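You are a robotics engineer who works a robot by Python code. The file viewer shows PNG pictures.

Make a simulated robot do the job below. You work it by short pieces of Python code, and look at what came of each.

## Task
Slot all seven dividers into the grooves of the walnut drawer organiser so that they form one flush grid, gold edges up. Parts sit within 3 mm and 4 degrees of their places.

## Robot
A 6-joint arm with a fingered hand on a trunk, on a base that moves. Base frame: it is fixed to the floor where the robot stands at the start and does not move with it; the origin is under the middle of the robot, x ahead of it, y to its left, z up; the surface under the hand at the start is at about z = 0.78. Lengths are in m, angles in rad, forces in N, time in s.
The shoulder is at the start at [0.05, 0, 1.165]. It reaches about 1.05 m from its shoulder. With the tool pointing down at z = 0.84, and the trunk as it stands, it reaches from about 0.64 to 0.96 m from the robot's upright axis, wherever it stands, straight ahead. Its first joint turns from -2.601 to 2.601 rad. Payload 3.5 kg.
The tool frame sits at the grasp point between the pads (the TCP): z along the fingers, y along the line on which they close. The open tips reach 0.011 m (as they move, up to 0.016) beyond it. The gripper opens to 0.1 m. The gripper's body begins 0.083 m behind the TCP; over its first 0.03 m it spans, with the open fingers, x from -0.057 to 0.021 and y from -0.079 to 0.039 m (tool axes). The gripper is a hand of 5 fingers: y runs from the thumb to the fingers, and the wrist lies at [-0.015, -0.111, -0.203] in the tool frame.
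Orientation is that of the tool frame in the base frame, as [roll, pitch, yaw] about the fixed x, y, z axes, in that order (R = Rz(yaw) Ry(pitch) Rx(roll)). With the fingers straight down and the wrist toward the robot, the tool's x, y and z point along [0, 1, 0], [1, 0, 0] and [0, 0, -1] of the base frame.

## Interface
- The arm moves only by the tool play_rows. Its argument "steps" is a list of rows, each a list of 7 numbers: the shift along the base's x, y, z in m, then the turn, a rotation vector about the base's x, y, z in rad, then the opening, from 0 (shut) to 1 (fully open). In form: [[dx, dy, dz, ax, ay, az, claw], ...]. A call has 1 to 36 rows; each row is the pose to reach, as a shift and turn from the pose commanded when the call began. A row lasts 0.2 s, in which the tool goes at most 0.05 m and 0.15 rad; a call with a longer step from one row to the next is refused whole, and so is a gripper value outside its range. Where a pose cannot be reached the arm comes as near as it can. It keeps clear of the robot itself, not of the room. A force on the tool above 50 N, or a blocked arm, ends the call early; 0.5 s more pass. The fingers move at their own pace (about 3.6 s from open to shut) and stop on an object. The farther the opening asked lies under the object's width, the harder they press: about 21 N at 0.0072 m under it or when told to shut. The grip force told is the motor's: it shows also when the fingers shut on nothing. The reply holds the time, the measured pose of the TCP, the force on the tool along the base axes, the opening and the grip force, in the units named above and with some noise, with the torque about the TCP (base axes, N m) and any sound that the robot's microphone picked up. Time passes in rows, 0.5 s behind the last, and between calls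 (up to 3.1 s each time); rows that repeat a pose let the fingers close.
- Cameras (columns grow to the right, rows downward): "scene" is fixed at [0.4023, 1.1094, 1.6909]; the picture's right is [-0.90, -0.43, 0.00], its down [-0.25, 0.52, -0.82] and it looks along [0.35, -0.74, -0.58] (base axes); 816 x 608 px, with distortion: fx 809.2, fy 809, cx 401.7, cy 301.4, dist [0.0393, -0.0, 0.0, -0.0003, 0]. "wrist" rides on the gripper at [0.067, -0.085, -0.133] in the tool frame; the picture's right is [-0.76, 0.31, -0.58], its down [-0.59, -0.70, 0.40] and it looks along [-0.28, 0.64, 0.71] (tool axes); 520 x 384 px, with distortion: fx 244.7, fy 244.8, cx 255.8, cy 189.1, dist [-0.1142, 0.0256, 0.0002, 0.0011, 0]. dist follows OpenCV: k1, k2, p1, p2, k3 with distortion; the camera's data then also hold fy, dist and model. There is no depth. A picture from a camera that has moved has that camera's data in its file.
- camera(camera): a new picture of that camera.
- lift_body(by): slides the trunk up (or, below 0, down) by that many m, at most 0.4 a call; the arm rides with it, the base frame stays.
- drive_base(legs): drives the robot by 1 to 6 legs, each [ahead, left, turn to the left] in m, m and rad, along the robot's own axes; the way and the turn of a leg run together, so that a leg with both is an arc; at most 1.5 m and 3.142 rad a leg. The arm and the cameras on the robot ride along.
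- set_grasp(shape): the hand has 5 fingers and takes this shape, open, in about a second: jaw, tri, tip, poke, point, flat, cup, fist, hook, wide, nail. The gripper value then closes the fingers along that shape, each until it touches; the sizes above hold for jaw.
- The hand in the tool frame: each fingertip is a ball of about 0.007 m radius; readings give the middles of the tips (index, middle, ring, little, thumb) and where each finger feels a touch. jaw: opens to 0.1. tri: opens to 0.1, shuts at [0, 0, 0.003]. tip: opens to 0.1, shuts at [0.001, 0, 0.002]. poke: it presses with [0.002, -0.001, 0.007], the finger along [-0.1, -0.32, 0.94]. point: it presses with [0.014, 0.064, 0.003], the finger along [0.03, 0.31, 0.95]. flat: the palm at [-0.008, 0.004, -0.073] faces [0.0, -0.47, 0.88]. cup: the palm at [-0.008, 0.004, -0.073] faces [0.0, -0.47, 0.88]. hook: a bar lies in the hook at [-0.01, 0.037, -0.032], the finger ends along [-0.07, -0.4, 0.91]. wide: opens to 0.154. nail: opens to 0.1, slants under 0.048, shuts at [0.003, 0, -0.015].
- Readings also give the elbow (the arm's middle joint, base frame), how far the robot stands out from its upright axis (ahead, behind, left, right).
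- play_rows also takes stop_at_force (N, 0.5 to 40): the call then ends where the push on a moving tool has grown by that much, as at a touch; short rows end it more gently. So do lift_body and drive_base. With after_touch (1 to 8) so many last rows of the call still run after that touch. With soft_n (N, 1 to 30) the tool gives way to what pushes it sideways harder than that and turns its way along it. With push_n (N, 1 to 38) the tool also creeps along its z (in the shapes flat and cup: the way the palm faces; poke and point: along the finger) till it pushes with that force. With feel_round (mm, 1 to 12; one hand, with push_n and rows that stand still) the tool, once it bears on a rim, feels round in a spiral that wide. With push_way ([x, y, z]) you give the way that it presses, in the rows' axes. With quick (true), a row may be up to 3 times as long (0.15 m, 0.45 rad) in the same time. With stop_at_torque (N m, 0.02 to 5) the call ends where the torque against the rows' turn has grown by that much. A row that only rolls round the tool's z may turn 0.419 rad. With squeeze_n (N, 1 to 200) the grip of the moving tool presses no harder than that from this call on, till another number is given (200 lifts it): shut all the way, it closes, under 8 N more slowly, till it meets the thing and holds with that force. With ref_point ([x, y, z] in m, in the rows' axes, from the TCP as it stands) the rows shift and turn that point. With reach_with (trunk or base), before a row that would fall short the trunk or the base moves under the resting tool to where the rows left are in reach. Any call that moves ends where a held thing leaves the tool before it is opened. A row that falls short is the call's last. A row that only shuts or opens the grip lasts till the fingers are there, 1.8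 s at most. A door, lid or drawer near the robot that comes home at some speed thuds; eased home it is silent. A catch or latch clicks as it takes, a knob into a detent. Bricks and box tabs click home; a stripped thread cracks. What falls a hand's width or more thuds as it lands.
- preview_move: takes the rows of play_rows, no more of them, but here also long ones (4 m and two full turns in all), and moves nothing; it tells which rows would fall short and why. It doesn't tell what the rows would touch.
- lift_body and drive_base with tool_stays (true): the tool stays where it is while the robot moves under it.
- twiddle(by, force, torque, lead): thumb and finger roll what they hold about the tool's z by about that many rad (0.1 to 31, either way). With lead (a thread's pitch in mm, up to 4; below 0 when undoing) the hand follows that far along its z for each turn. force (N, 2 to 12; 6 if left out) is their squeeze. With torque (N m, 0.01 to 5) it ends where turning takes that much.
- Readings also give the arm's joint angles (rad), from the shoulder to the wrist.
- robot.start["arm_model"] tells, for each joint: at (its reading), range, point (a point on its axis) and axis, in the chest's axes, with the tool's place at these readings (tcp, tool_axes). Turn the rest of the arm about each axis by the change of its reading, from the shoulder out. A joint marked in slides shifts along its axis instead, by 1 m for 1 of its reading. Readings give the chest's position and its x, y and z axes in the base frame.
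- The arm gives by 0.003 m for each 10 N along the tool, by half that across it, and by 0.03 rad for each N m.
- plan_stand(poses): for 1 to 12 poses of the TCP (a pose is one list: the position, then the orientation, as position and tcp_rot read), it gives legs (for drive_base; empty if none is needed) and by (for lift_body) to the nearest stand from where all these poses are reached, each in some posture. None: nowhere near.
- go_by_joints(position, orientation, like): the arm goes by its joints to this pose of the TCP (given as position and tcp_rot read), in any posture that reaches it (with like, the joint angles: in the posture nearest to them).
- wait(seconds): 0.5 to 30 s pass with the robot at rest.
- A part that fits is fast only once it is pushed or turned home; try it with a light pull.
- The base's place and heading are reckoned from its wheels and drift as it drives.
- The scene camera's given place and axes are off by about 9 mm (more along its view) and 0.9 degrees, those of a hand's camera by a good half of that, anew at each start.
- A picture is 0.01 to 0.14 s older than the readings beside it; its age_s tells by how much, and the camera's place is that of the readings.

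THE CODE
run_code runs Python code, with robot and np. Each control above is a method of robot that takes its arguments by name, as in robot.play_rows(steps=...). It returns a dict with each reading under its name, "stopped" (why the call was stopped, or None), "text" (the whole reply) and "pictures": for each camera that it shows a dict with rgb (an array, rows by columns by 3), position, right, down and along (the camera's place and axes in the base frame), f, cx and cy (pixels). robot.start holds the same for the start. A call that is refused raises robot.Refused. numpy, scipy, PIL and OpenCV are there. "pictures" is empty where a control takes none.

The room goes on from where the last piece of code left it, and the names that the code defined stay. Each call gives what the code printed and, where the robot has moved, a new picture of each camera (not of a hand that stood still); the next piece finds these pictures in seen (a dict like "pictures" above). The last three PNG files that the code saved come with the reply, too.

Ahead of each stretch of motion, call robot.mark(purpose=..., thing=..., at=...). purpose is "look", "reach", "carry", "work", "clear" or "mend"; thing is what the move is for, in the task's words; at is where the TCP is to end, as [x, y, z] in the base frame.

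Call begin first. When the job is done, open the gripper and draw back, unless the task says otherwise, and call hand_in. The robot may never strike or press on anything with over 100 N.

Request:
begin()

```text
The code runs in /workdir/runs/start0.
time_s: 0.0
position: [0.7112, -0.2095, 1.1243]
tcp_rot: [-3.14, 0.001, 1.571]
ft_force: [-0.3, -0.2, -0.4]
torque: [0.02, 0.01, 0.03]
finger_gap: 0.0997
gripper_force: 0.0
shape: jaw
fingertips: [[0.0055, 0.0556, 0.0001], [-0.0113, 0.0567, 0.004], [-0.0277, 0.0569, 0.0001], [-0.0428, 0.0535, -0.0209], [0.0001, -0.0582, 0.0029]]
joint angles: [0.387, 1.836, 0.0, 0.136, 0.243, -1.236, -0.396]
elbow: [0.511, -0.1849, 1.3014]
trunk travel left (down, up): [-0.66, 0.05]
robot x, y, heading: [0.0007, 0.0028, 0.0]
stands out: [0.783, 0.31, 0.31, 0.31]
chest position: [-0.0004, 0.0003, 1.1645]
chest axes: [[1.0, 0.0, 0.0006], [0.0, 1.0, -0.0002], [-0.0006, 0.0002, 1.0]]
at 0 s; pictures: scene, wrist
```

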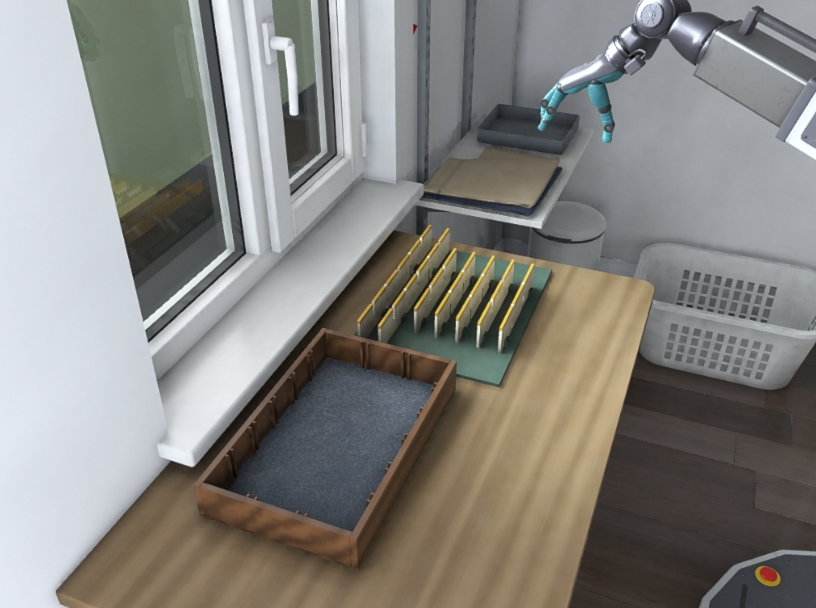

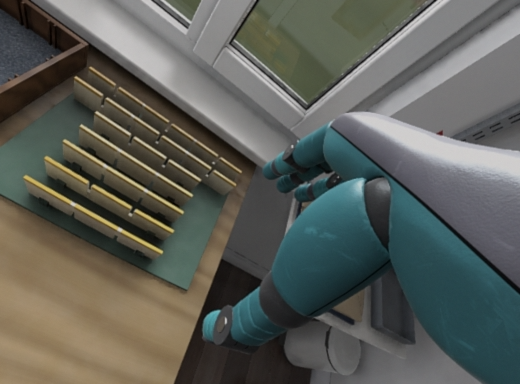

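```python
import cv2, os, json
from PIL import Image
print(os.getcwd())
st=robot.start
print(st.keys())
for k,v in st.items():
    if k not in('pictures',): print(k, v)
for c,p in st['pictures'].items():
    print(c,{k:v for k,v in p.items() if k!='rgb'})
def crop(p,x0,y0,x1,y1,s,name):
    im=p['rgb'] if isinstance(p,dict) else p
    c=cv2.resize(im[y0:y1,x0:x1],None,fx=s,fy=s,interpolation=cv2.INTER_CUBIC)
    Image.fromarray(c).save(name)
S0=st['pictures']['scene'];W0=st['pictures']['wrist']
crop(S0,340,210,570,400,5,'a.png')
crop(S0,180,315,480,580,4,'b.png')
crop(W0,0,40,270,300,4,'c.png')
```

```text
/workdir/runs/start0
dict_keys(['stopped', 'text', 'time_s', 'position', 'tcp_rot', 'ft_force', 'torque', 'finger_gap', 'gripper_force', 'shape', 'fingertips', 'joint angles', 'elbow', 'trunk travel left (down, up)', 'robot x, y, heading', 'stands out', 'chest position', 'chest axes', 'pictures', 'arm_model'])
stopped None
text time_s: 0.0
position: [0.7112, -0.2095, 1.1243]
tcp_rot: [-3.14, 0.001, 1.571]
ft_force: [-0.3, -0.2, -0.4]
torque: [0.02, 0.01, 0.03]
finger_gap: 0.0997
gripper_force: 0.0
shape: jaw
fingertips: [[0.0055, 0.0556, 0.0001], [-0.0113, 0.0567, 0.004], [-0.0277, 0.0569, 0.0001], [-0.0428, 0.0535, -0.0209], [0.0001, -0.0582, 0.0029]]
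joint angles: [0.387, 1.836, 0.0, 0.136, 0.243, -1.236, -0.396]
elbow: [0.511, -0.1849, 1.3014]
trunk travel left (down, up): [-0.66, 0.05]
robot x, y, heading: [0.0007, 0.0028, 0.0]
stands out: [0.783, 0.31, 0.31, 0.31]
chest position: [-0.0004, 0.0003, 1.1645]
chest axes: [[1.0, 0.0, 0.0006], [0.0, 1.0, -0.0002], [-0.0006, 0.0002, 1.0]]
time_s 0.0
position [0.7112, -0.2095, 1.1243]
tcp_rot [-3.14, 0.001, 1.571]
ft_force [-0.3, -0.2, -0.4]
torque [0.02, 0.01, 0.03]
finger_gap 0.0997
gripper_force 0.0
shape jaw
fingertips [[0.0055, 0.0556, 0.0001], [-0.0113, 0.0567, 0.004], [-0.0277, 0.0569, 0.0001], [-0.0428, 0.0535, -0.0209], [0.0001, -0.0582, 0.0029]]
joint angles [0.387, 1.836, 0.0, 0.136, 0.243, -1.236, -0.396]
elbow [0.511, -0.1849, 1.3014]
trunk travel left (down, up) [-0.66, 0.05]
robot x, y, heading [0.0007, 0.0028, 0.0]
stands out [0.783, 0.31, 0.31, 0.31]
chest position [-0.0004, 0.0003, 1.1645]
chest axes [[1.0, 0.0, 0.0006], [0.0, 1.0, -0.0002], [-0.0006, 0.0002, 1.0]]
arm_model {'at': [0.38729, 1.83626, 0.0, 0.13701, 0.24295, -1.23657, -0.39602], 'range': [[-2.56563, 2.56563], [0.66323, 2.40855], [0.0, 0.0], [0.0, 0.33161], [-2.86234, 2.86234], [-2.00713, 2.00713], [-3.00197, 3.00197]], 'point': [[0.0506, -0.0002, -0.1297], [0.0507, -0.0002, 0.0003], [0.3724, -0.1314, 0.0945], [0.5127, -0.1887, 0.1356], [0.5127, -0.1887, 0.1356], [0.602, -0.2251, 0.1618], [0.6411, -0.2251, 0.1099]], 'axis': [[-0.0006, 0.0002, -1.0], [-0.3777, -0.9259, 0.0001], [0.0, 0.0, 0.0], [0.8936, -0.3645, 0.2618], [0.8936, -0.3645, 0.2618], [-0.3083, -0.9225, -0.2321], [0.6013, 0.0001, -0.799]], 'slides': [False, False, False, True, False, False, False], 'tcp': [0.7131, -0.2101, -0.0412], 'tool_axes': [[0.0001, 1.0, 0.0002], [1.0, -0.0001, -0.0007], [-0.0007, 0.0002, -1.0]]}
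scene {'position': array([0.4023, 1.1094, 1.6909]), 'right': array([-0.903 , -0.4295,  0.    ]), 'down': array([-0.2475,  0.5203, -0.8173]), 'along': array([ 0.3511, -0.7381, -0.5762]), 'f': 809.2, 'cx': 401.7, 'cy': 301.4, 'fy': 809.0, 'dist': array([ 0.0393, -0.    ,  0.    , -0.0003,  0.    ]), 'model': 'radial', 'age_s': 0.043}
wrist {'position': array([ 0.6267, -0.1437,  1.2571]), 'right': array([ 0.3062, -0.7567,  0.5777]), 'down': array([-0.7025, -0.5891, -0.3994]), 'along': array([ 0.6425, -0.2835, -0.712 ]), 'f': 244.7, 'cx': 255.8, 'cy': 189.1, 'fy': 244.8, 'dist': array([-0.1142,  0.0256,  0.0002,  0.0011,  0.    ]), 'model': 'radial', 'age_s': 0.053}
at 0 s; pictures: a.png, b.png, c.png
```

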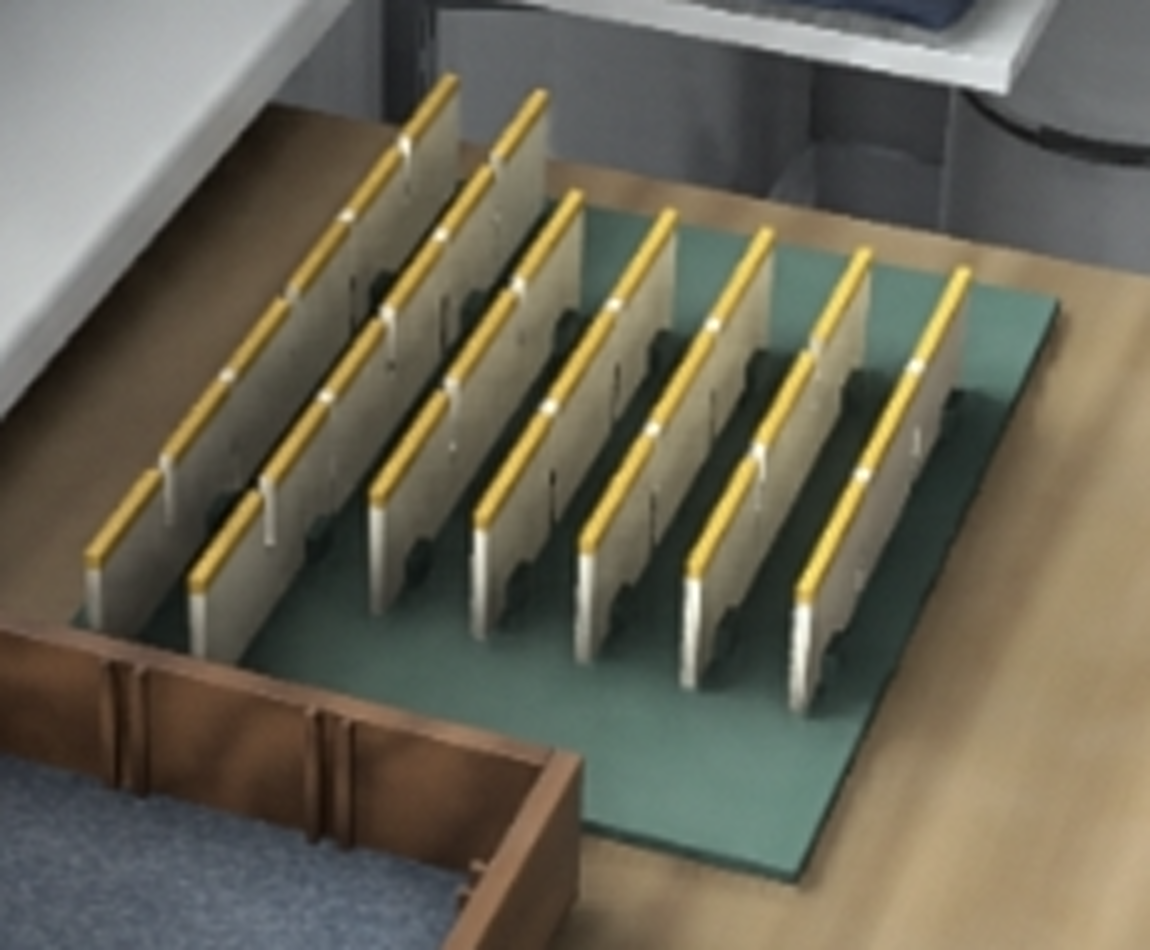

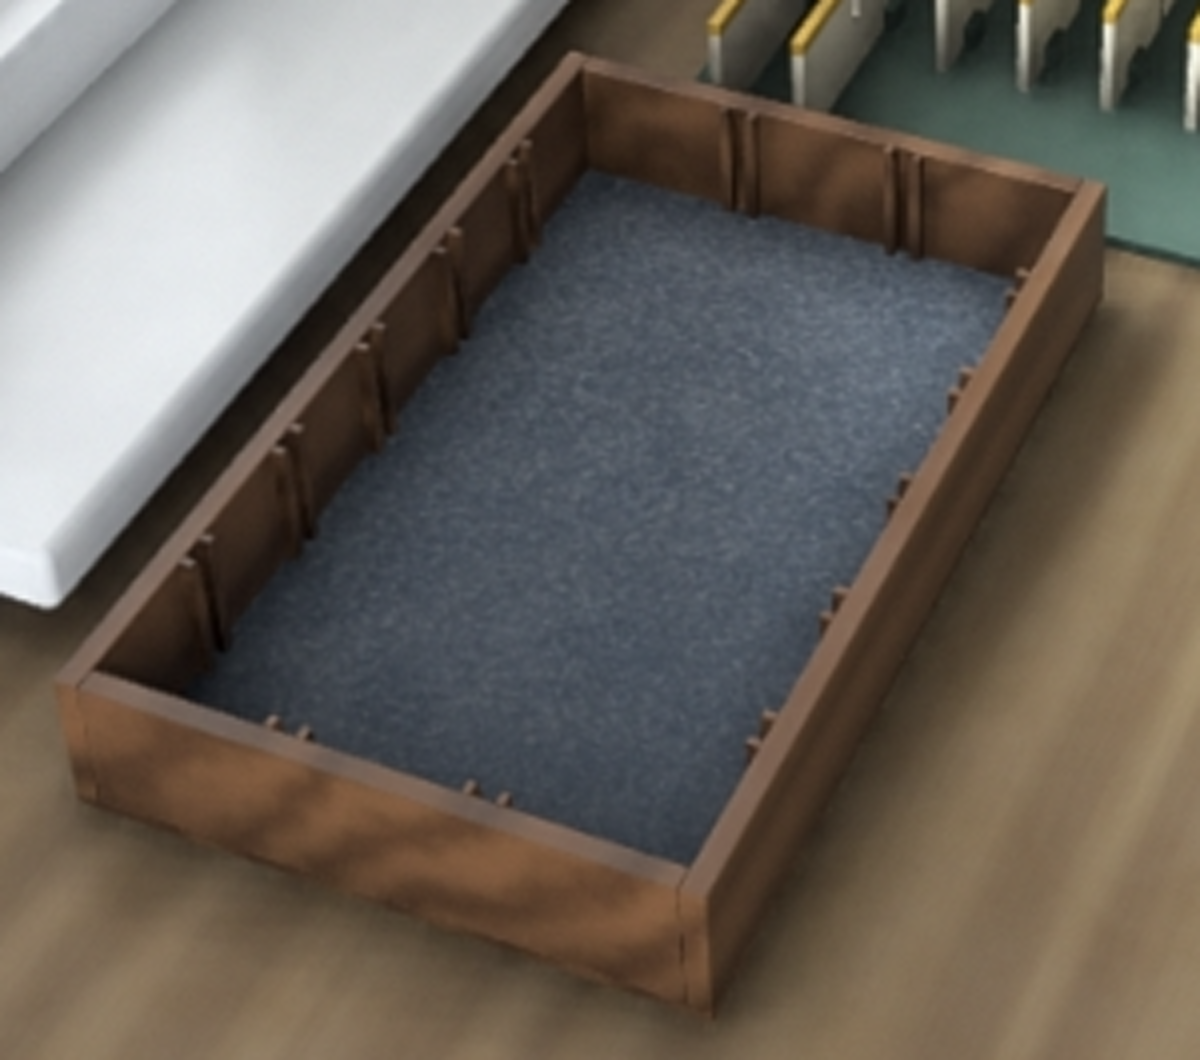

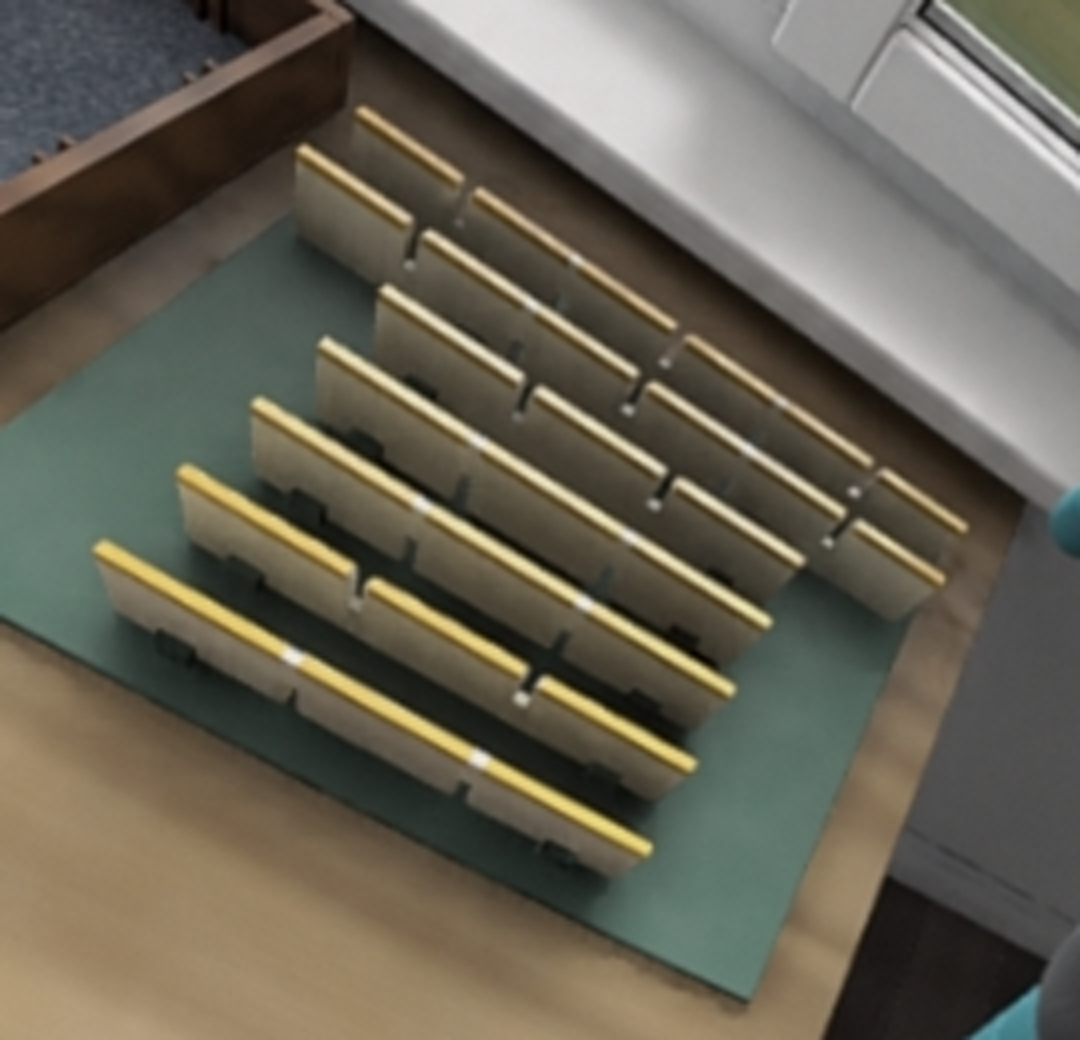

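```python
import time
def avg(cam,n=6):
    ims=[];r=None
    for i in range(n):
        r=robot.camera(camera=cam)
        ims.append(r['pictures'][cam]['rgb'].astype(np.float32))
    p=dict(r['pictures'][cam]); p['flt']=np.mean(ims,0); p['rgb']=np.clip(p['flt'],0,255).round().astype(np.uint8)
    p['sd']=np.std(ims,0).mean()
    p['r']={k:v for k,v in r.items() if k!='pictures'}
    return p
t=time.time()
S1=avg('scene',8);W1=avg('wrist',8)
print(time.time()-t,S1['sd'],W1['sd'],W1['r'])
print({k:v for k,v in W1.items() if k in('position','right','down','along')})
def crop(p,x0,y0,x1,y1,s,name,gamma=1.0,grid=0,pts=None):
    im=p['flt'] if (isinstance(p,dict) and 'flt' in p) else (p['rgb'] if isinstance(p,dict) else p)
    c=cv2.resize(im[y0:y1,x0:x1].astype(np.float32),None,fx=s,fy=s,interpolation=cv2.INTER_CUBIC)
    c=(255*(np.clip(c,0,255)/255)**gamma).astype(np.uint8).copy()
    if grid:
        for x in range((x0//grid+1)*grid,x1,grid):
            X=int((x-x0+0.5)*s); cv2.line(c,(X,0),(X,8),(255,0,0),1); cv2.putText(c,str(x),(X-12,20),0,0.4,(255,255,0),1)
            for y in range((y0//grid+1)*grid,y1,grid):
                cv2.circle(c,(X,int((y-y0+0.5)*s)),1,(255,0,0),-1)
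        for y in range((y0//grid+1)*grid,y1,grid):
            Y=int((y-y0+0.5)*s); cv2.line(c,(0,Y),(8,Y),(255,0,0),1); cv2.putText(c,str(y),(10,Y+4),0,0.4,(255,255,0),1)
    if pts is not None:
        for u,v in pts:
            cv2.circle(c,(int(round((u-x0+0.5)*s)),int(round((v-y0+0.5)*s))),2,(0,255,255),-1)
    Image.fromarray(c).save(name)
crop(S1,345,215,555,390,6,'a.png',0.7,10)
crop(W1,10,55,250,270,5,'c.png',0.7,10)
```

```text
9.507386445999146 0.6904209 4.1246977 {'stopped': None, 'text': 'taken', 'taken': ''}
{'position': array([ 0.6267, -0.1437,  1.2571]), 'right': array([ 0.3062, -0.7567,  0.5777]), 'down': array([-0.7025, -0.5891, -0.3994]), 'along': array([ 0.6425, -0.2835, -0.712 ])}
at 0 s; pictures: a.png, c.png
```

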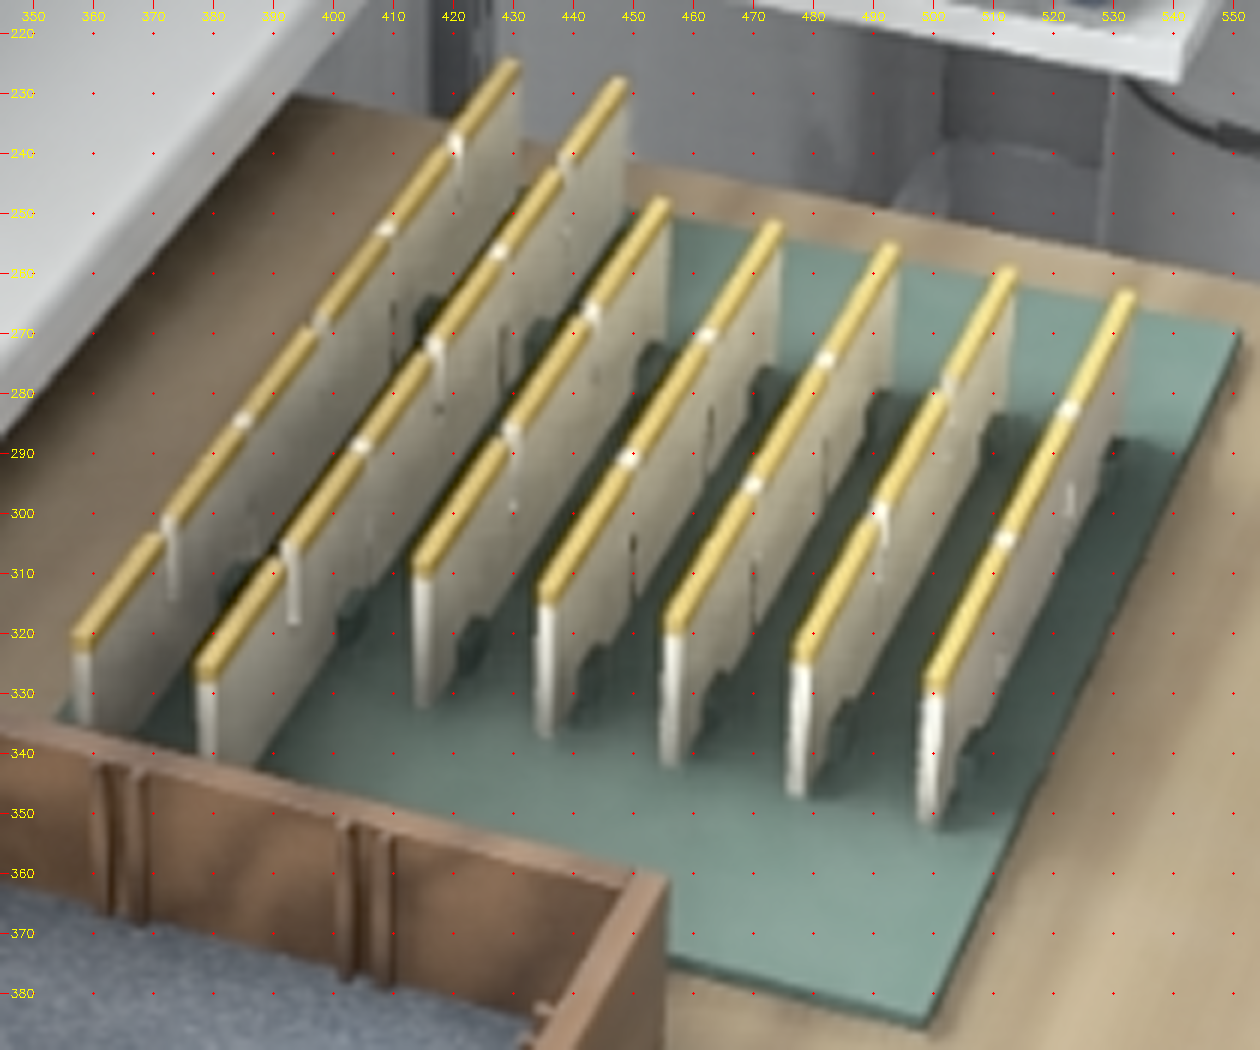

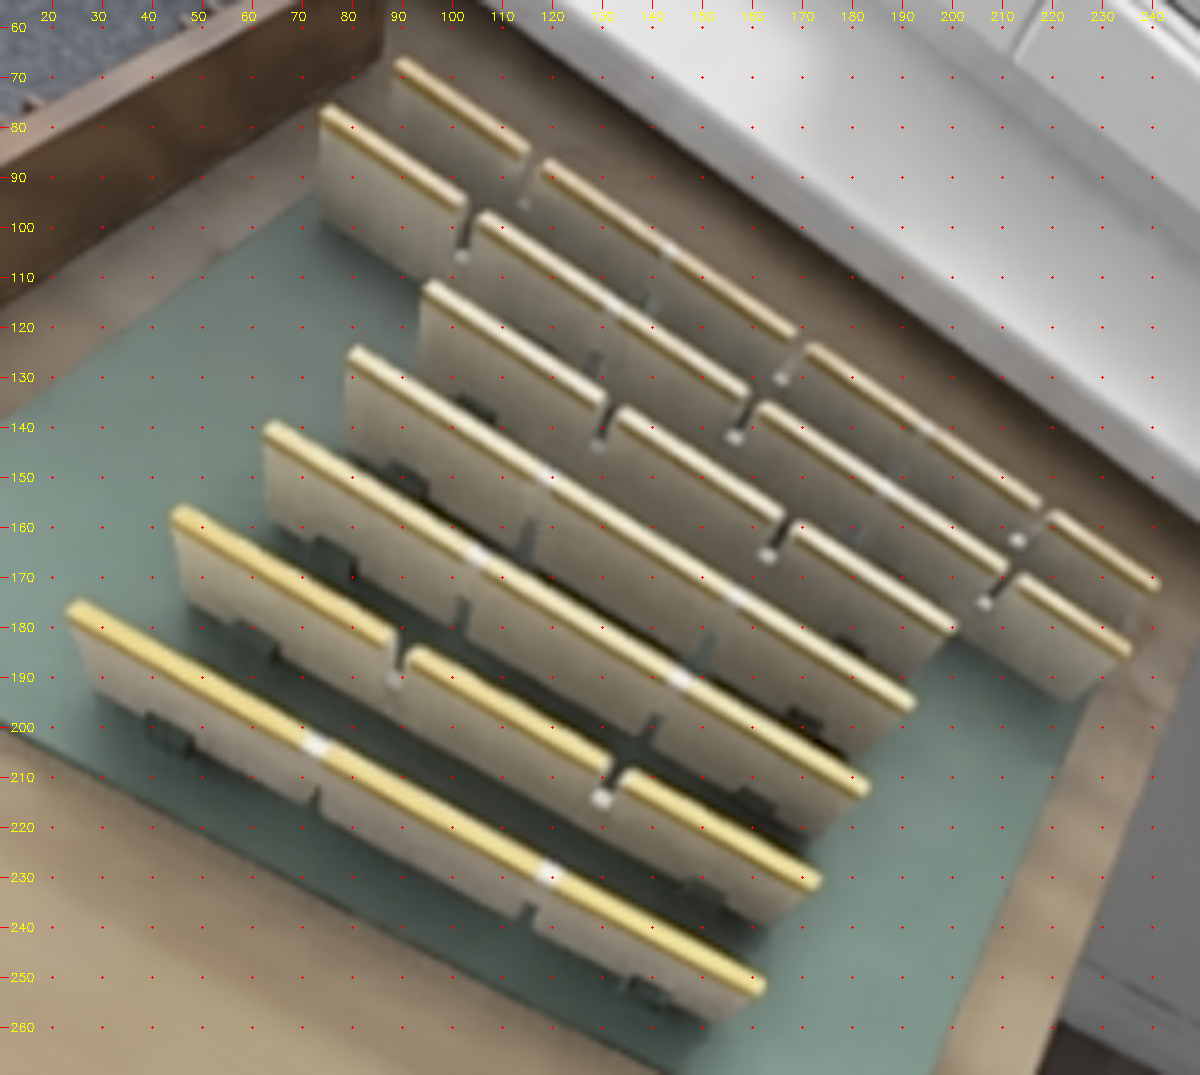

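```python
from scipy.spatial.transform import Rotation as Rot
from scipy.optimize import least_squares
np.set_printoptions(precision=4,suppress=True,linewidth=160)
def camR(p):
    R=np.array([p['right'],p['down'],p['along']]).T
    U,_,Vt=np.linalg.svd(R); return U@Vt
def Kof(p): return np.array([[p['f'],0,p['cx']],[0,p['fy'],p['cy']],[0,0,1.]])
def proj(p,X):
    X=np.atleast_2d(X); Xc=(X-p['position'])@camR(p)
    x=Xc[:,0]/Xc[:,2];y=Xc[:,1]/Xc[:,2];k1,k2,p1,p2,k3=p['dist'];r2=x*x+y*y
    d=1+k1*r2+k2*r2**2+k3*r2**3
    xd=x*d+2*p1*x*y+p2*(r2+2*x*x); yd=y*d+p1*(r2+2*y*y)+2*p2*x*y
    return np.c_[p['f']*xd+p['cx'],p['fy']*yd+p['cy']]
def ray(p,uv):
    uv=np.atleast_2d(np.array(uv,float))
    n=cv2.undistortPointsIter(uv.reshape(-1,1,2),Kof(p),np.array(p['dist'],float),None,None,(3,50,1e-9)).reshape(-1,2)
    d=np.c_[n,np.ones(len(n))]@camR(p).T
    return d/np.linalg.norm(d,axis=1)[:,None]
def onz(p,uv,z):
    d=ray(p,uv); return p['position']+d*((z-p['position'][2])/d[:,2])[:,None]
def tri(obs):
    A=np.zeros((3,3));b=np.zeros(3)
    for p,uv in obs:
        d=ray(p,uv)[0];M=np.eye(3)-np.outer(d,d);A+=M;b+=M@p['position']
    X=np.linalg.solve(A,b)
    return X,[np.linalg.norm(np.cross(X-p['position'],ray(p,uv)[0])) for p,uv in obs]
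def uc(pt,x0,y0,s): return np.array(pt,float)/s+np.array([x0,y0])-0.5
sp={'L1':[(82,634),(243,420),(387,229),(512,63)],'L2':[(206,668),(361,446),(499,252),(619,80)],
'A':[(423,563),None,None,(662,201)],'B':[(547,592),(629,458),(707,335),(773,224)],'C':[(673,621),(753,485),(826,360),(890,247)],'D':[(803,651),None,None,(1007,269)],'E':[(935,681),(1005,539),(1069,409),(1127,293)]}
wp={'L1':[(399,62),(671,250),(927,429),(1158,584)],'L2':[(325,109),(615,306),(886,488),(1131,650)],
'A':[(427,285),None,None,(956,626)],'B':[(352,351),(547,475),(737,597),(914,704)],'C':[(268,426),(476,554),(680,678),(869,788)],'D':[(175,511),None,None,(820,882)],'E':[(71,606),(316,744),(549,873),(764,987)]}
for k in sp:
    for a,b in zip(sp[k],wp[k]):
        if a is None: continue
        a=uc(a,345,215,6);b=uc(b,10,55,5)
        X,e=tri([(S1,a),(W1,b)]); print(k,X,np.array(e),onz(S1,a,0.83),onz(W1,b,0.83))
crop(S1,290,320,470,440,7,'a.png',0.6,10)
crop(S1,185,380,335,530,7,'b.png',0.6,10)
crop(S1,280,420,440,580,7,'c.png',0.6,10)
```

```text
L1 [0.9652 0.1147 0.8538] [0.0074 0.0074] [[0.9721 0.0926 0.83  ]] [[0.9955 0.1324 0.83  ]]
L1 [ 0.9735 -0.0065  0.8539] [0.0084 0.0084] [[ 0.9795 -0.0302  0.83  ]] [[1.0058 0.0027 0.83  ]]
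L1 [ 0.9817 -0.1293  0.8536] [0.0091 0.0091] [[ 0.9869 -0.154   0.83  ]] [[ 1.0154 -0.1293  0.83  ]]
L1 [ 0.9907 -0.2497  0.8541] [0.0111 0.0111] [[ 0.9941 -0.2744  0.83  ]] [[ 1.0286 -0.2598  0.83  ]]
L2 [0.9262 0.1128 0.8526] [0.0076 0.0076] [[0.9312 0.0918 0.83  ]] [[0.9531 0.1296 0.83  ]]
L2 [ 0.9345 -0.0094  0.8531] [0.0081 0.0081] [[ 0.9395 -0.033   0.83  ]] [[ 0.9629 -0.0007  0.83  ]]
L2 [ 0.9428 -0.1316  0.8534] [0.0091 0.0091] [[ 0.947  -0.1568  0.83  ]] [[ 0.9734 -0.1316  0.83  ]]
L2 [ 0.9519 -0.2535  0.8535] [0.0102 0.0102] [[ 0.9551 -0.2796  0.83  ]] [[ 0.9848 -0.2631  0.83  ]]
A [0.8915 0.0387 0.8524] [0.0077 0.0077] [[0.8955 0.016  0.83  ]] [[0.9159 0.0504 0.83  ]]
A [ 0.9084 -0.186   0.8522] [0.0098 0.0098] [[ 0.9102 -0.2104  0.83  ]] [[ 0.9365 -0.1897  0.83  ]]
B [0.8527 0.036  0.8514] [0.0075 0.0075] [[0.8555 0.0136 0.83  ]] [[0.8738 0.047  0.83  ]]
B [ 0.8578 -0.0384  0.8522] [0.0078 0.0078] [[ 0.8608 -0.0631  0.83  ]] [[ 0.8801 -0.0318  0.83  ]]
B [ 0.863  -0.1147  0.8514] [0.0082 0.0082] [[ 0.8652 -0.1393  0.83  ]] [[ 0.8856 -0.1132  0.83  ]]
B [ 0.87   -0.1896  0.85  ] [0.0089 0.0089] [[ 0.8708 -0.2127  0.83  ]] [[ 0.8929 -0.1928  0.83  ]]
C [0.8135 0.0333 0.8506] [0.0071 0.0071] [[0.8156 0.0109 0.83  ]] [[0.8312 0.0437 0.83  ]]
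C [ 0.8183 -0.0411  0.8516] [0.0077 0.0077] [[ 0.8202 -0.0659  0.83  ]] [[ 0.8375 -0.0348  0.83  ]]
C [ 0.8239 -0.1174  0.8507] [0.0082 0.0082] [[ 0.8249 -0.142   0.83  ]] [[ 0.8436 -0.1159  0.83  ]]
C [ 0.8305 -0.1928  0.8492] [0.0089 0.0089] [[ 0.8302 -0.2158  0.83  ]] [[ 0.8506 -0.1958  0.83  ]]
D [0.7739 0.0305 0.8497] [0.0067 0.0067] [[0.7751 0.0083 0.83  ]] [[0.7886 0.0403 0.83  ]]
D [ 0.7913 -0.1964  0.8481] [0.0083 0.0083] [[ 0.7903 -0.2194  0.83  ]] [[ 0.808 -0.199  0.83 ]]
E [0.7343 0.0279 0.8491] [0.0065 0.0065] [[0.7348 0.0054 0.83  ]] [[0.7464 0.0372 0.83  ]]
E [ 0.7397 -0.0474  0.8496] [0.0069 0.0069] [[ 0.74   -0.0719  0.83  ]] [[ 0.7527 -0.0418  0.83  ]]
E [ 0.7454 -0.1237  0.8489] [0.0073 0.0073] [[ 0.7451 -0.1485  0.83  ]] [[ 0.7588 -0.1222  0.83  ]]
E [ 0.7514 -0.1995  0.8467] [0.0077 0.0077] [[ 0.7498 -0.2222  0.83  ]] [[ 0.7649 -0.2017  0.83  ]]
at 0 s; pictures: a.png, b.png, c.png
```

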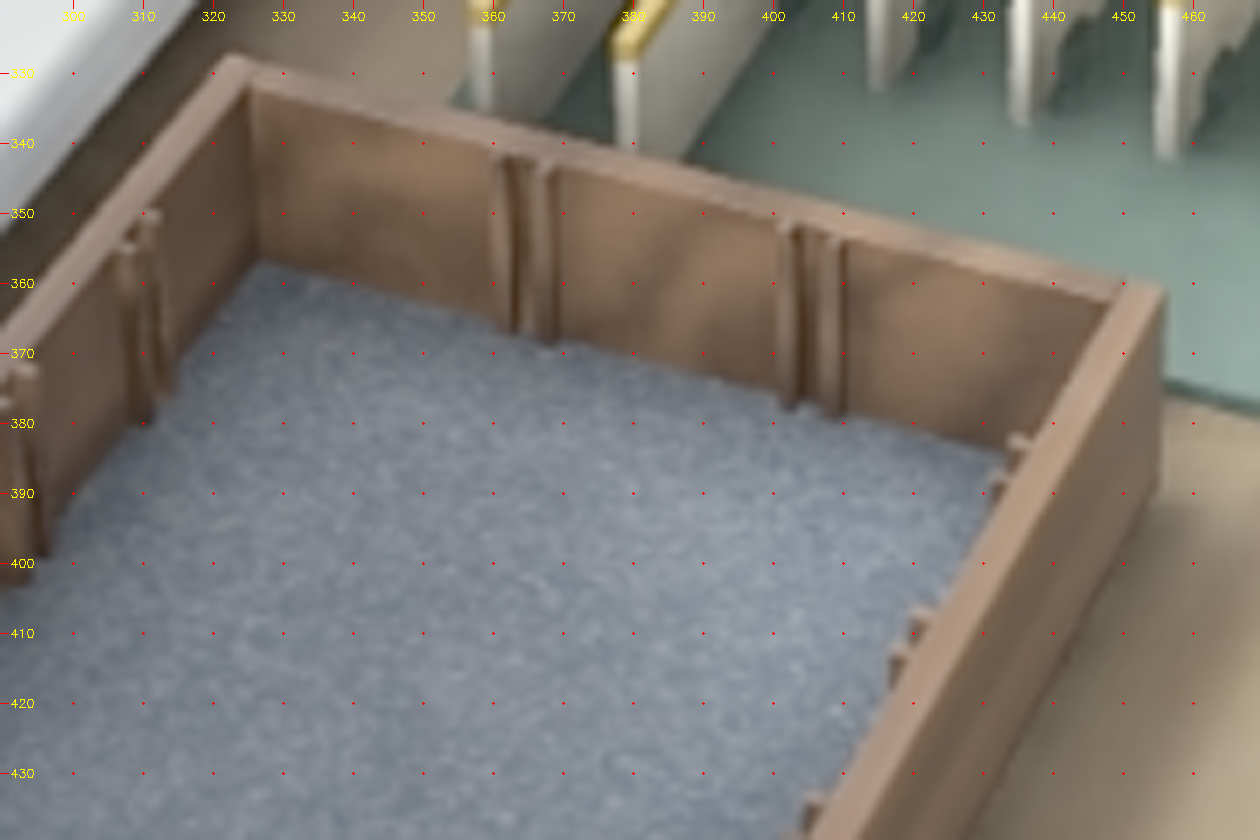

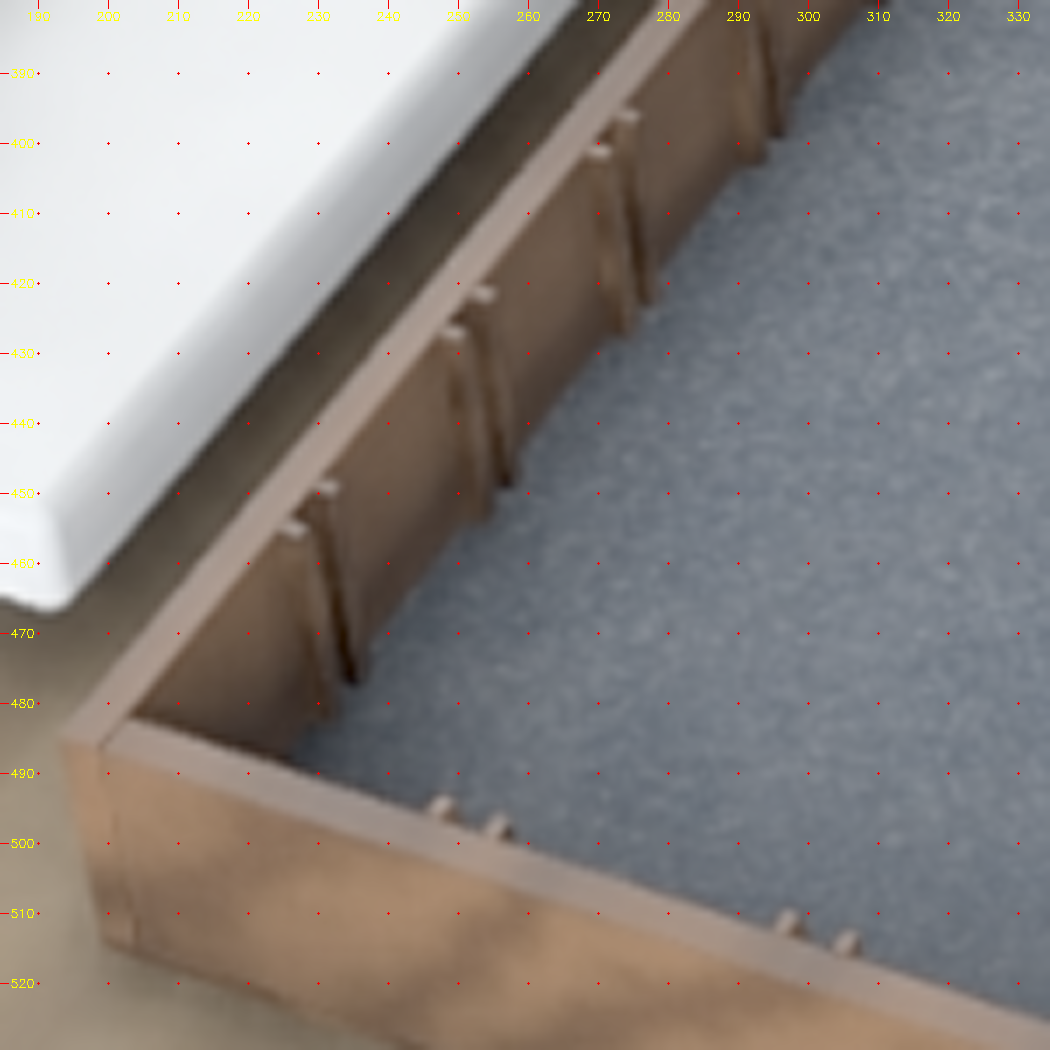

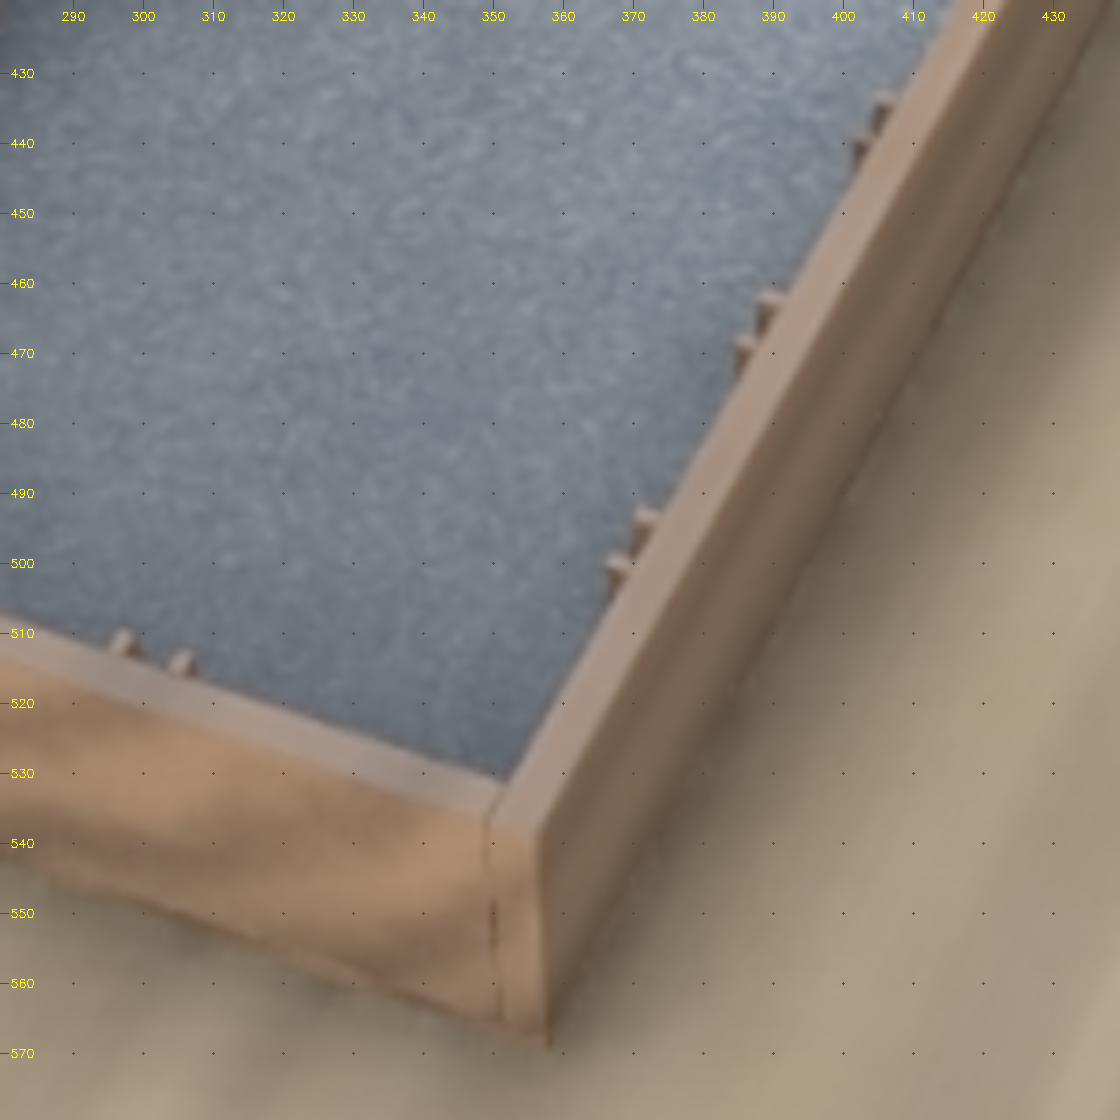

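```python
bx={'o_far_right':uc((230,54),290,320,7),'o_near_right':uc((1166,289),290,320,7),'o_far_left':uc((60,737),185,380,7),'o_near_left':uc((538,834),280,420,7),
'i_far_right':uc((250,91),290,320,7),'i_near_right':uc((1110,305),290,320,7),'i_far_left':uc((130,717),185,380,7),'i_near_left':uc((508,785),280,420,7)}
for k,v in bx.items(): print(k,v,onz(S1,v,0.84))
ribs_far=[uc(p,290,320,7) for p in[(150,216),(127,248),(24,369),(2,403)]]+[uc(p,185,380,7) for p in[(627,116),(598,151),(481,293),(451,331),(326,486),(292,528)]]
ribs_near=[uc(p,290,320,7) for p in[(1020,440),(1002,477),(924,612),(902,651)]]+[uc(p,280,420,7) for p in[(886,97),(863,139),(771,297),(747,342),(647,515),(620,562)]]
ribs_r=[uc(p,290,320,7) for p in[(503,152),(544,163),(791,222),(833,233)]]
ribs_l=[uc(p,185,380,7) for p in[(441,805),(496,824),(787,921),(846,941)]]
for n,r in [('far',ribs_far),('near',ribs_near),('r',ribs_r),('l',ribs_l)]: print(n); print(onz(S1,r,0.838))
print('bottom',onz(S1,uc((548,1048),280,420,7),0.78),onz(S1,uc((103,942),185,380,7),0.78),onz(S1,uc((1160,490),290,320,7),0.78))
for z in (0.85,0.9,0.95):print('sill',z,onz(S1,[(191,452),(424,185),(158,444),(150,350)],z),onz(W1,[(130,65),(250,140)],z))
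crop(S1,520,0,700,160,6,'a.png',0.8,10)
crop(W1,0,0,130,130,8,'b.png',0.6,10)
crop(W1,0,0,520,384,2,'c.png',0.7,20)
```

```text
o_far_right [322.3571 327.2143] [[1.0122 0.1495 0.84  ]]
o_near_right [456.0714 360.7857] [[0.7665 0.1346 0.84  ]]
o_far_left [193.0714 484.7857] [[0.9918 0.5383 0.84  ]]
o_near_left [356.3571 538.6429] [[0.7459 0.5226 0.84  ]]
i_far_right [325.2143 332.5   ] [[1.0001 0.1606 0.84  ]]
i_near_right [448.0714 363.0714] [[0.7761 0.1458 0.84  ]]
i_far_left [203.0714 481.9286] [[0.9826 0.5283 0.84  ]]
i_near_left [352.0714 531.6429] [[0.7562 0.5152 0.84  ]]
far
[[0.9985 0.2117 0.838 ]
 [0.9972 0.2246 0.838 ]
 [0.9958 0.2733 0.838 ]
 [0.994  0.2858 0.838 ]
 [0.9919 0.3353 0.838 ]
 [0.9914 0.3478 0.838 ]
 [0.9893 0.3967 0.838 ]
 [0.9885 0.4092 0.838 ]
 [0.9859 0.4584 0.838 ]
 [0.9852 0.4712 0.838 ]]
near
[[0.7768 0.197  0.838 ]
 [0.7754 0.2105 0.838 ]
 [0.773  0.259  0.838 ]
 [0.7722 0.2724 0.838 ]
 [0.7701 0.3211 0.838 ]
 [0.7691 0.3344 0.838 ]
 [0.7668 0.383  0.838 ]
 [0.7658 0.3961 0.838 ]
 [0.7634 0.445  0.838 ]
 [0.7627 0.4577 0.838 ]]
r
[[0.9335 0.1532 0.838 ]
 [0.9225 0.1527 0.838 ]
 [0.8583 0.1476 0.838 ]
 [0.8474 0.1471 0.838 ]]
l
[[0.9155 0.5196 0.838 ]
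 [0.9031 0.5191 0.838 ]
 [0.8396 0.5155 0.838 ]
 [0.8269 0.5148 0.838 ]]
bottom [[0.7452 0.524  0.78  ]] [[0.9917 0.5385 0.78  ]] [[0.7645 0.1373 0.78  ]]
sill 0.85 [[ 1.0255  0.4967  0.85  ]
 [ 1.0656 -0.4025  0.85  ]
 [ 1.0781  0.5039  0.85  ]
 [ 1.231   0.3374  0.85  ]] [[ 1.0543  0.081   0.85  ]
 [ 1.1168 -0.2363  0.85  ]]
sill 0.9 [[ 0.9885  0.5331  0.9   ]
 [ 1.0261 -0.3126  0.9   ]
 [ 1.0379  0.5399  0.9   ]
 [ 1.1817  0.3833  0.9   ]] [[ 1.0018  0.0534  0.9   ]
 [ 1.0566 -0.2249  0.9   ]]
sill 0.95 [[ 0.9514  0.5695  0.95  ]
 [ 0.9867 -0.2227  0.95  ]
 [ 0.9977  0.5759  0.95  ]
 [ 1.1324  0.4292  0.95  ]] [[ 0.9493  0.0258  0.95  ]
 [ 0.9964 -0.2135  0.95  ]]
at 0 s; pictures: a.png, b.png, c.png
```

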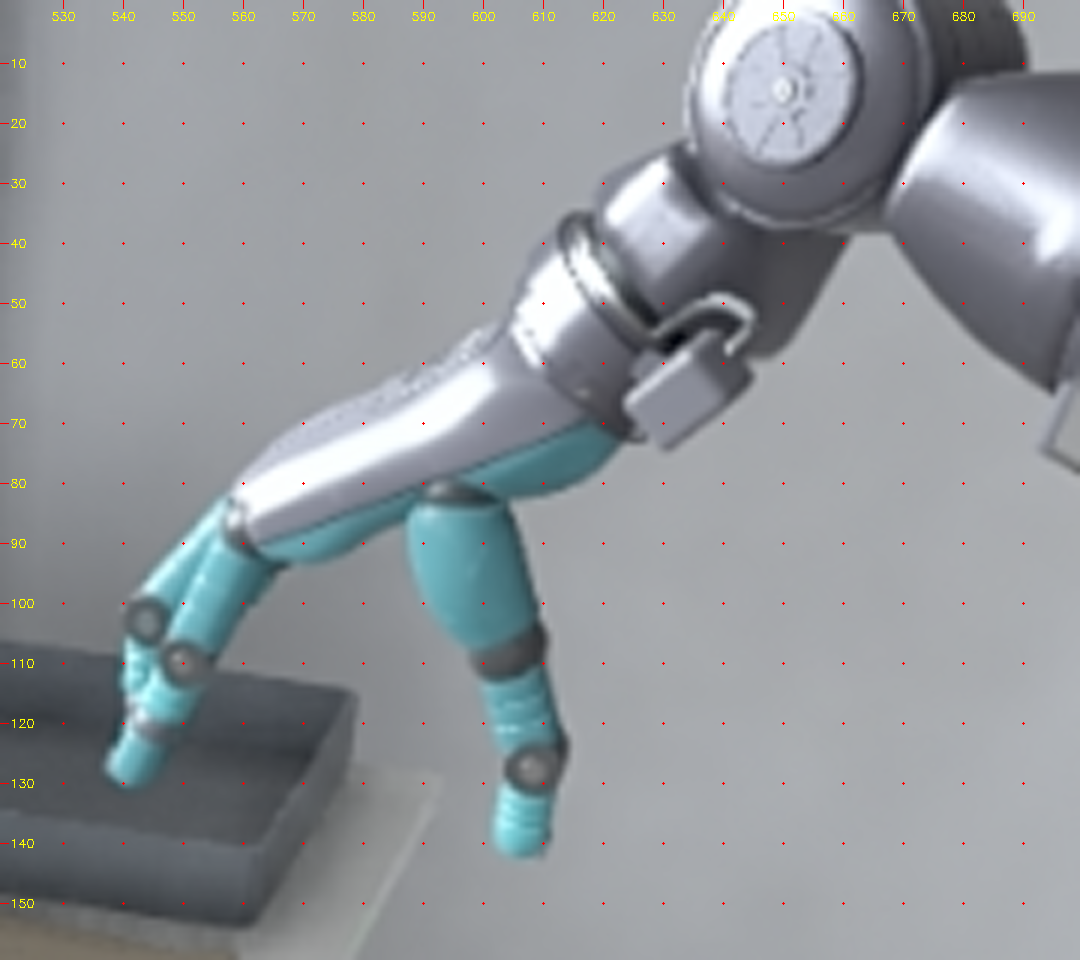

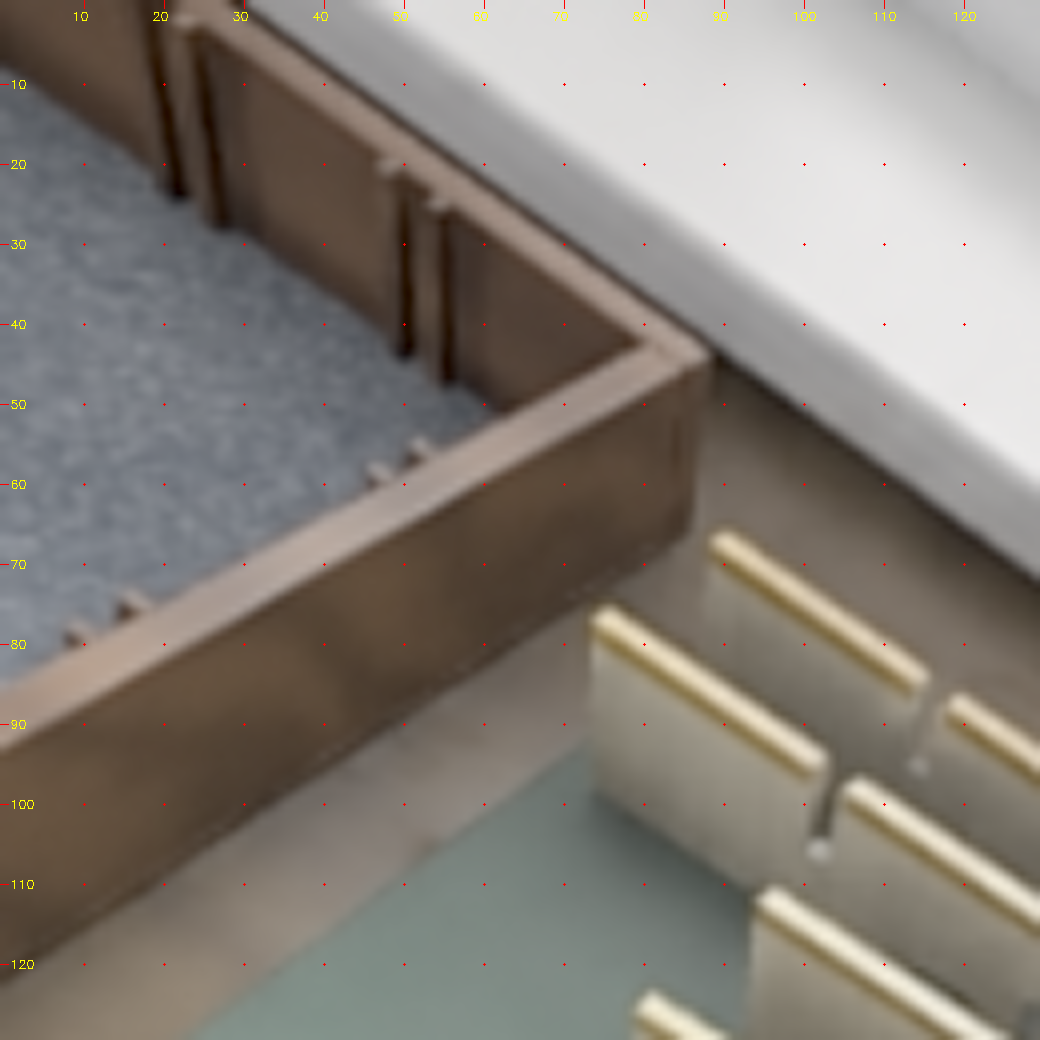

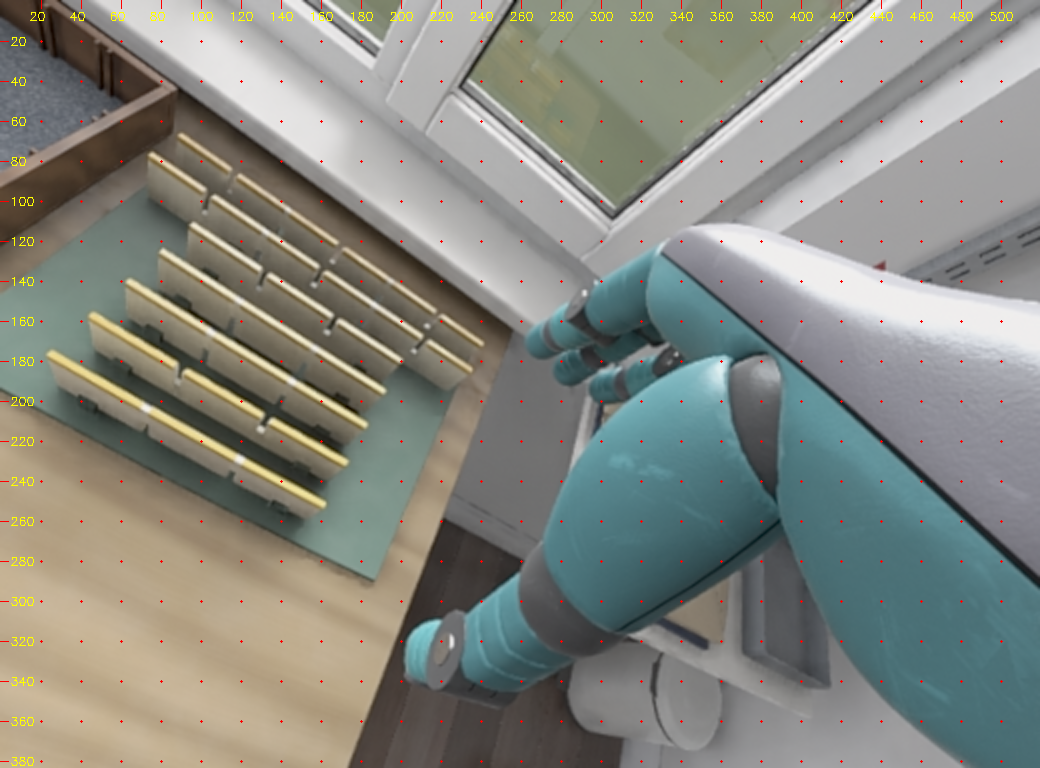

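```python
print('table edge',onz(S1,[(654,290),(610,440),(568,600)],0.78))
def Rtool(yaw): # yaw 0: wrist toward robot
    return Rot.from_euler('z',yaw).as_matrix()@np.array([[0,1,0],[1,0,0],[0,0,-1.]])
def rpy(R): return Rot.from_matrix(R).as_euler('xyz')
poses=[]
for P,y in [((0.743,-0.065,0.83),0.07),((0.743,-0.065,0.93),0.07),((0.98,-0.05,0.83),0.07),((0.874,0.46,0.83),1.625),((0.874,0.46,0.92),1.625),((0.888,0.21,0.83),1.625),((0.92,0.36,0.83),0.055)]:
    poses.append(list(P)+list(rpy(Rtool(y))))
    w=np.array(P)+Rtool(y)@np.array([-0.015,-0.111,-0.203])
    print(P,[round(np.linalg.norm(w-np.array([0.05+a,b,1.165])),3) for a,b in[(0.12,0.12),(0.13,0.15),(0.12,0.16)]])
print(robot.plan_stand(poses=poses)['text'])
T=np.array(st['position']);R=Rot.from_euler('xyz',st['tcp_rot']).as_matrix()
tips=T+np.array(st['fingertips'])@R.T
print(proj(S1,tips),proj(W1,tips))
```

```text
table edge [[ 0.5216 -0.3082  0.78  ]
 [ 0.5005  0.1428  0.78  ]
 [ 0.4813  0.4489  0.78  ]]
(0.743, -0.065, 0.83) [np.float64(0.525), np.float64(0.529), np.float64(0.542)]
(0.743, -0.065, 0.93) [np.float64(0.509), np.float64(0.513), np.float64(0.526)]
(0.98, -0.05, 0.83) [np.float64(0.738), np.float64(0.737), np.float64(0.75)]
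(0.874, 0.46, 0.83) [np.float64(0.772), np.float64(0.754), np.float64(0.761)]
(0.874, 0.46, 0.92) [np.float64(0.762), np.float64(0.744), np.float64(0.751)]
(0.888, 0.21, 0.83) [np.float64(0.751), np.float64(0.743), np.float64(0.753)]
(0.92, 0.36, 0.83) [np.float64(0.689), np.float64(0.671), np.float64(0.678)]
legs: [[0.225, 0.225, 0.0], [0.0, 0.0, 0.262]]
by: 0.0
[[535.6066 124.5821]
 [537.728  123.1249]
 [540.6569 117.717 ]
 [546.2587 103.7919]
 [600.4989 136.079 ]] [[269.9746 177.2331]
 [281.9914 190.1398]
 [298.6415 199.2754]
 [328.5278 203.3352]
 [219.1835 322.0349]]
at 0 s; pictures: scene, wrist
```

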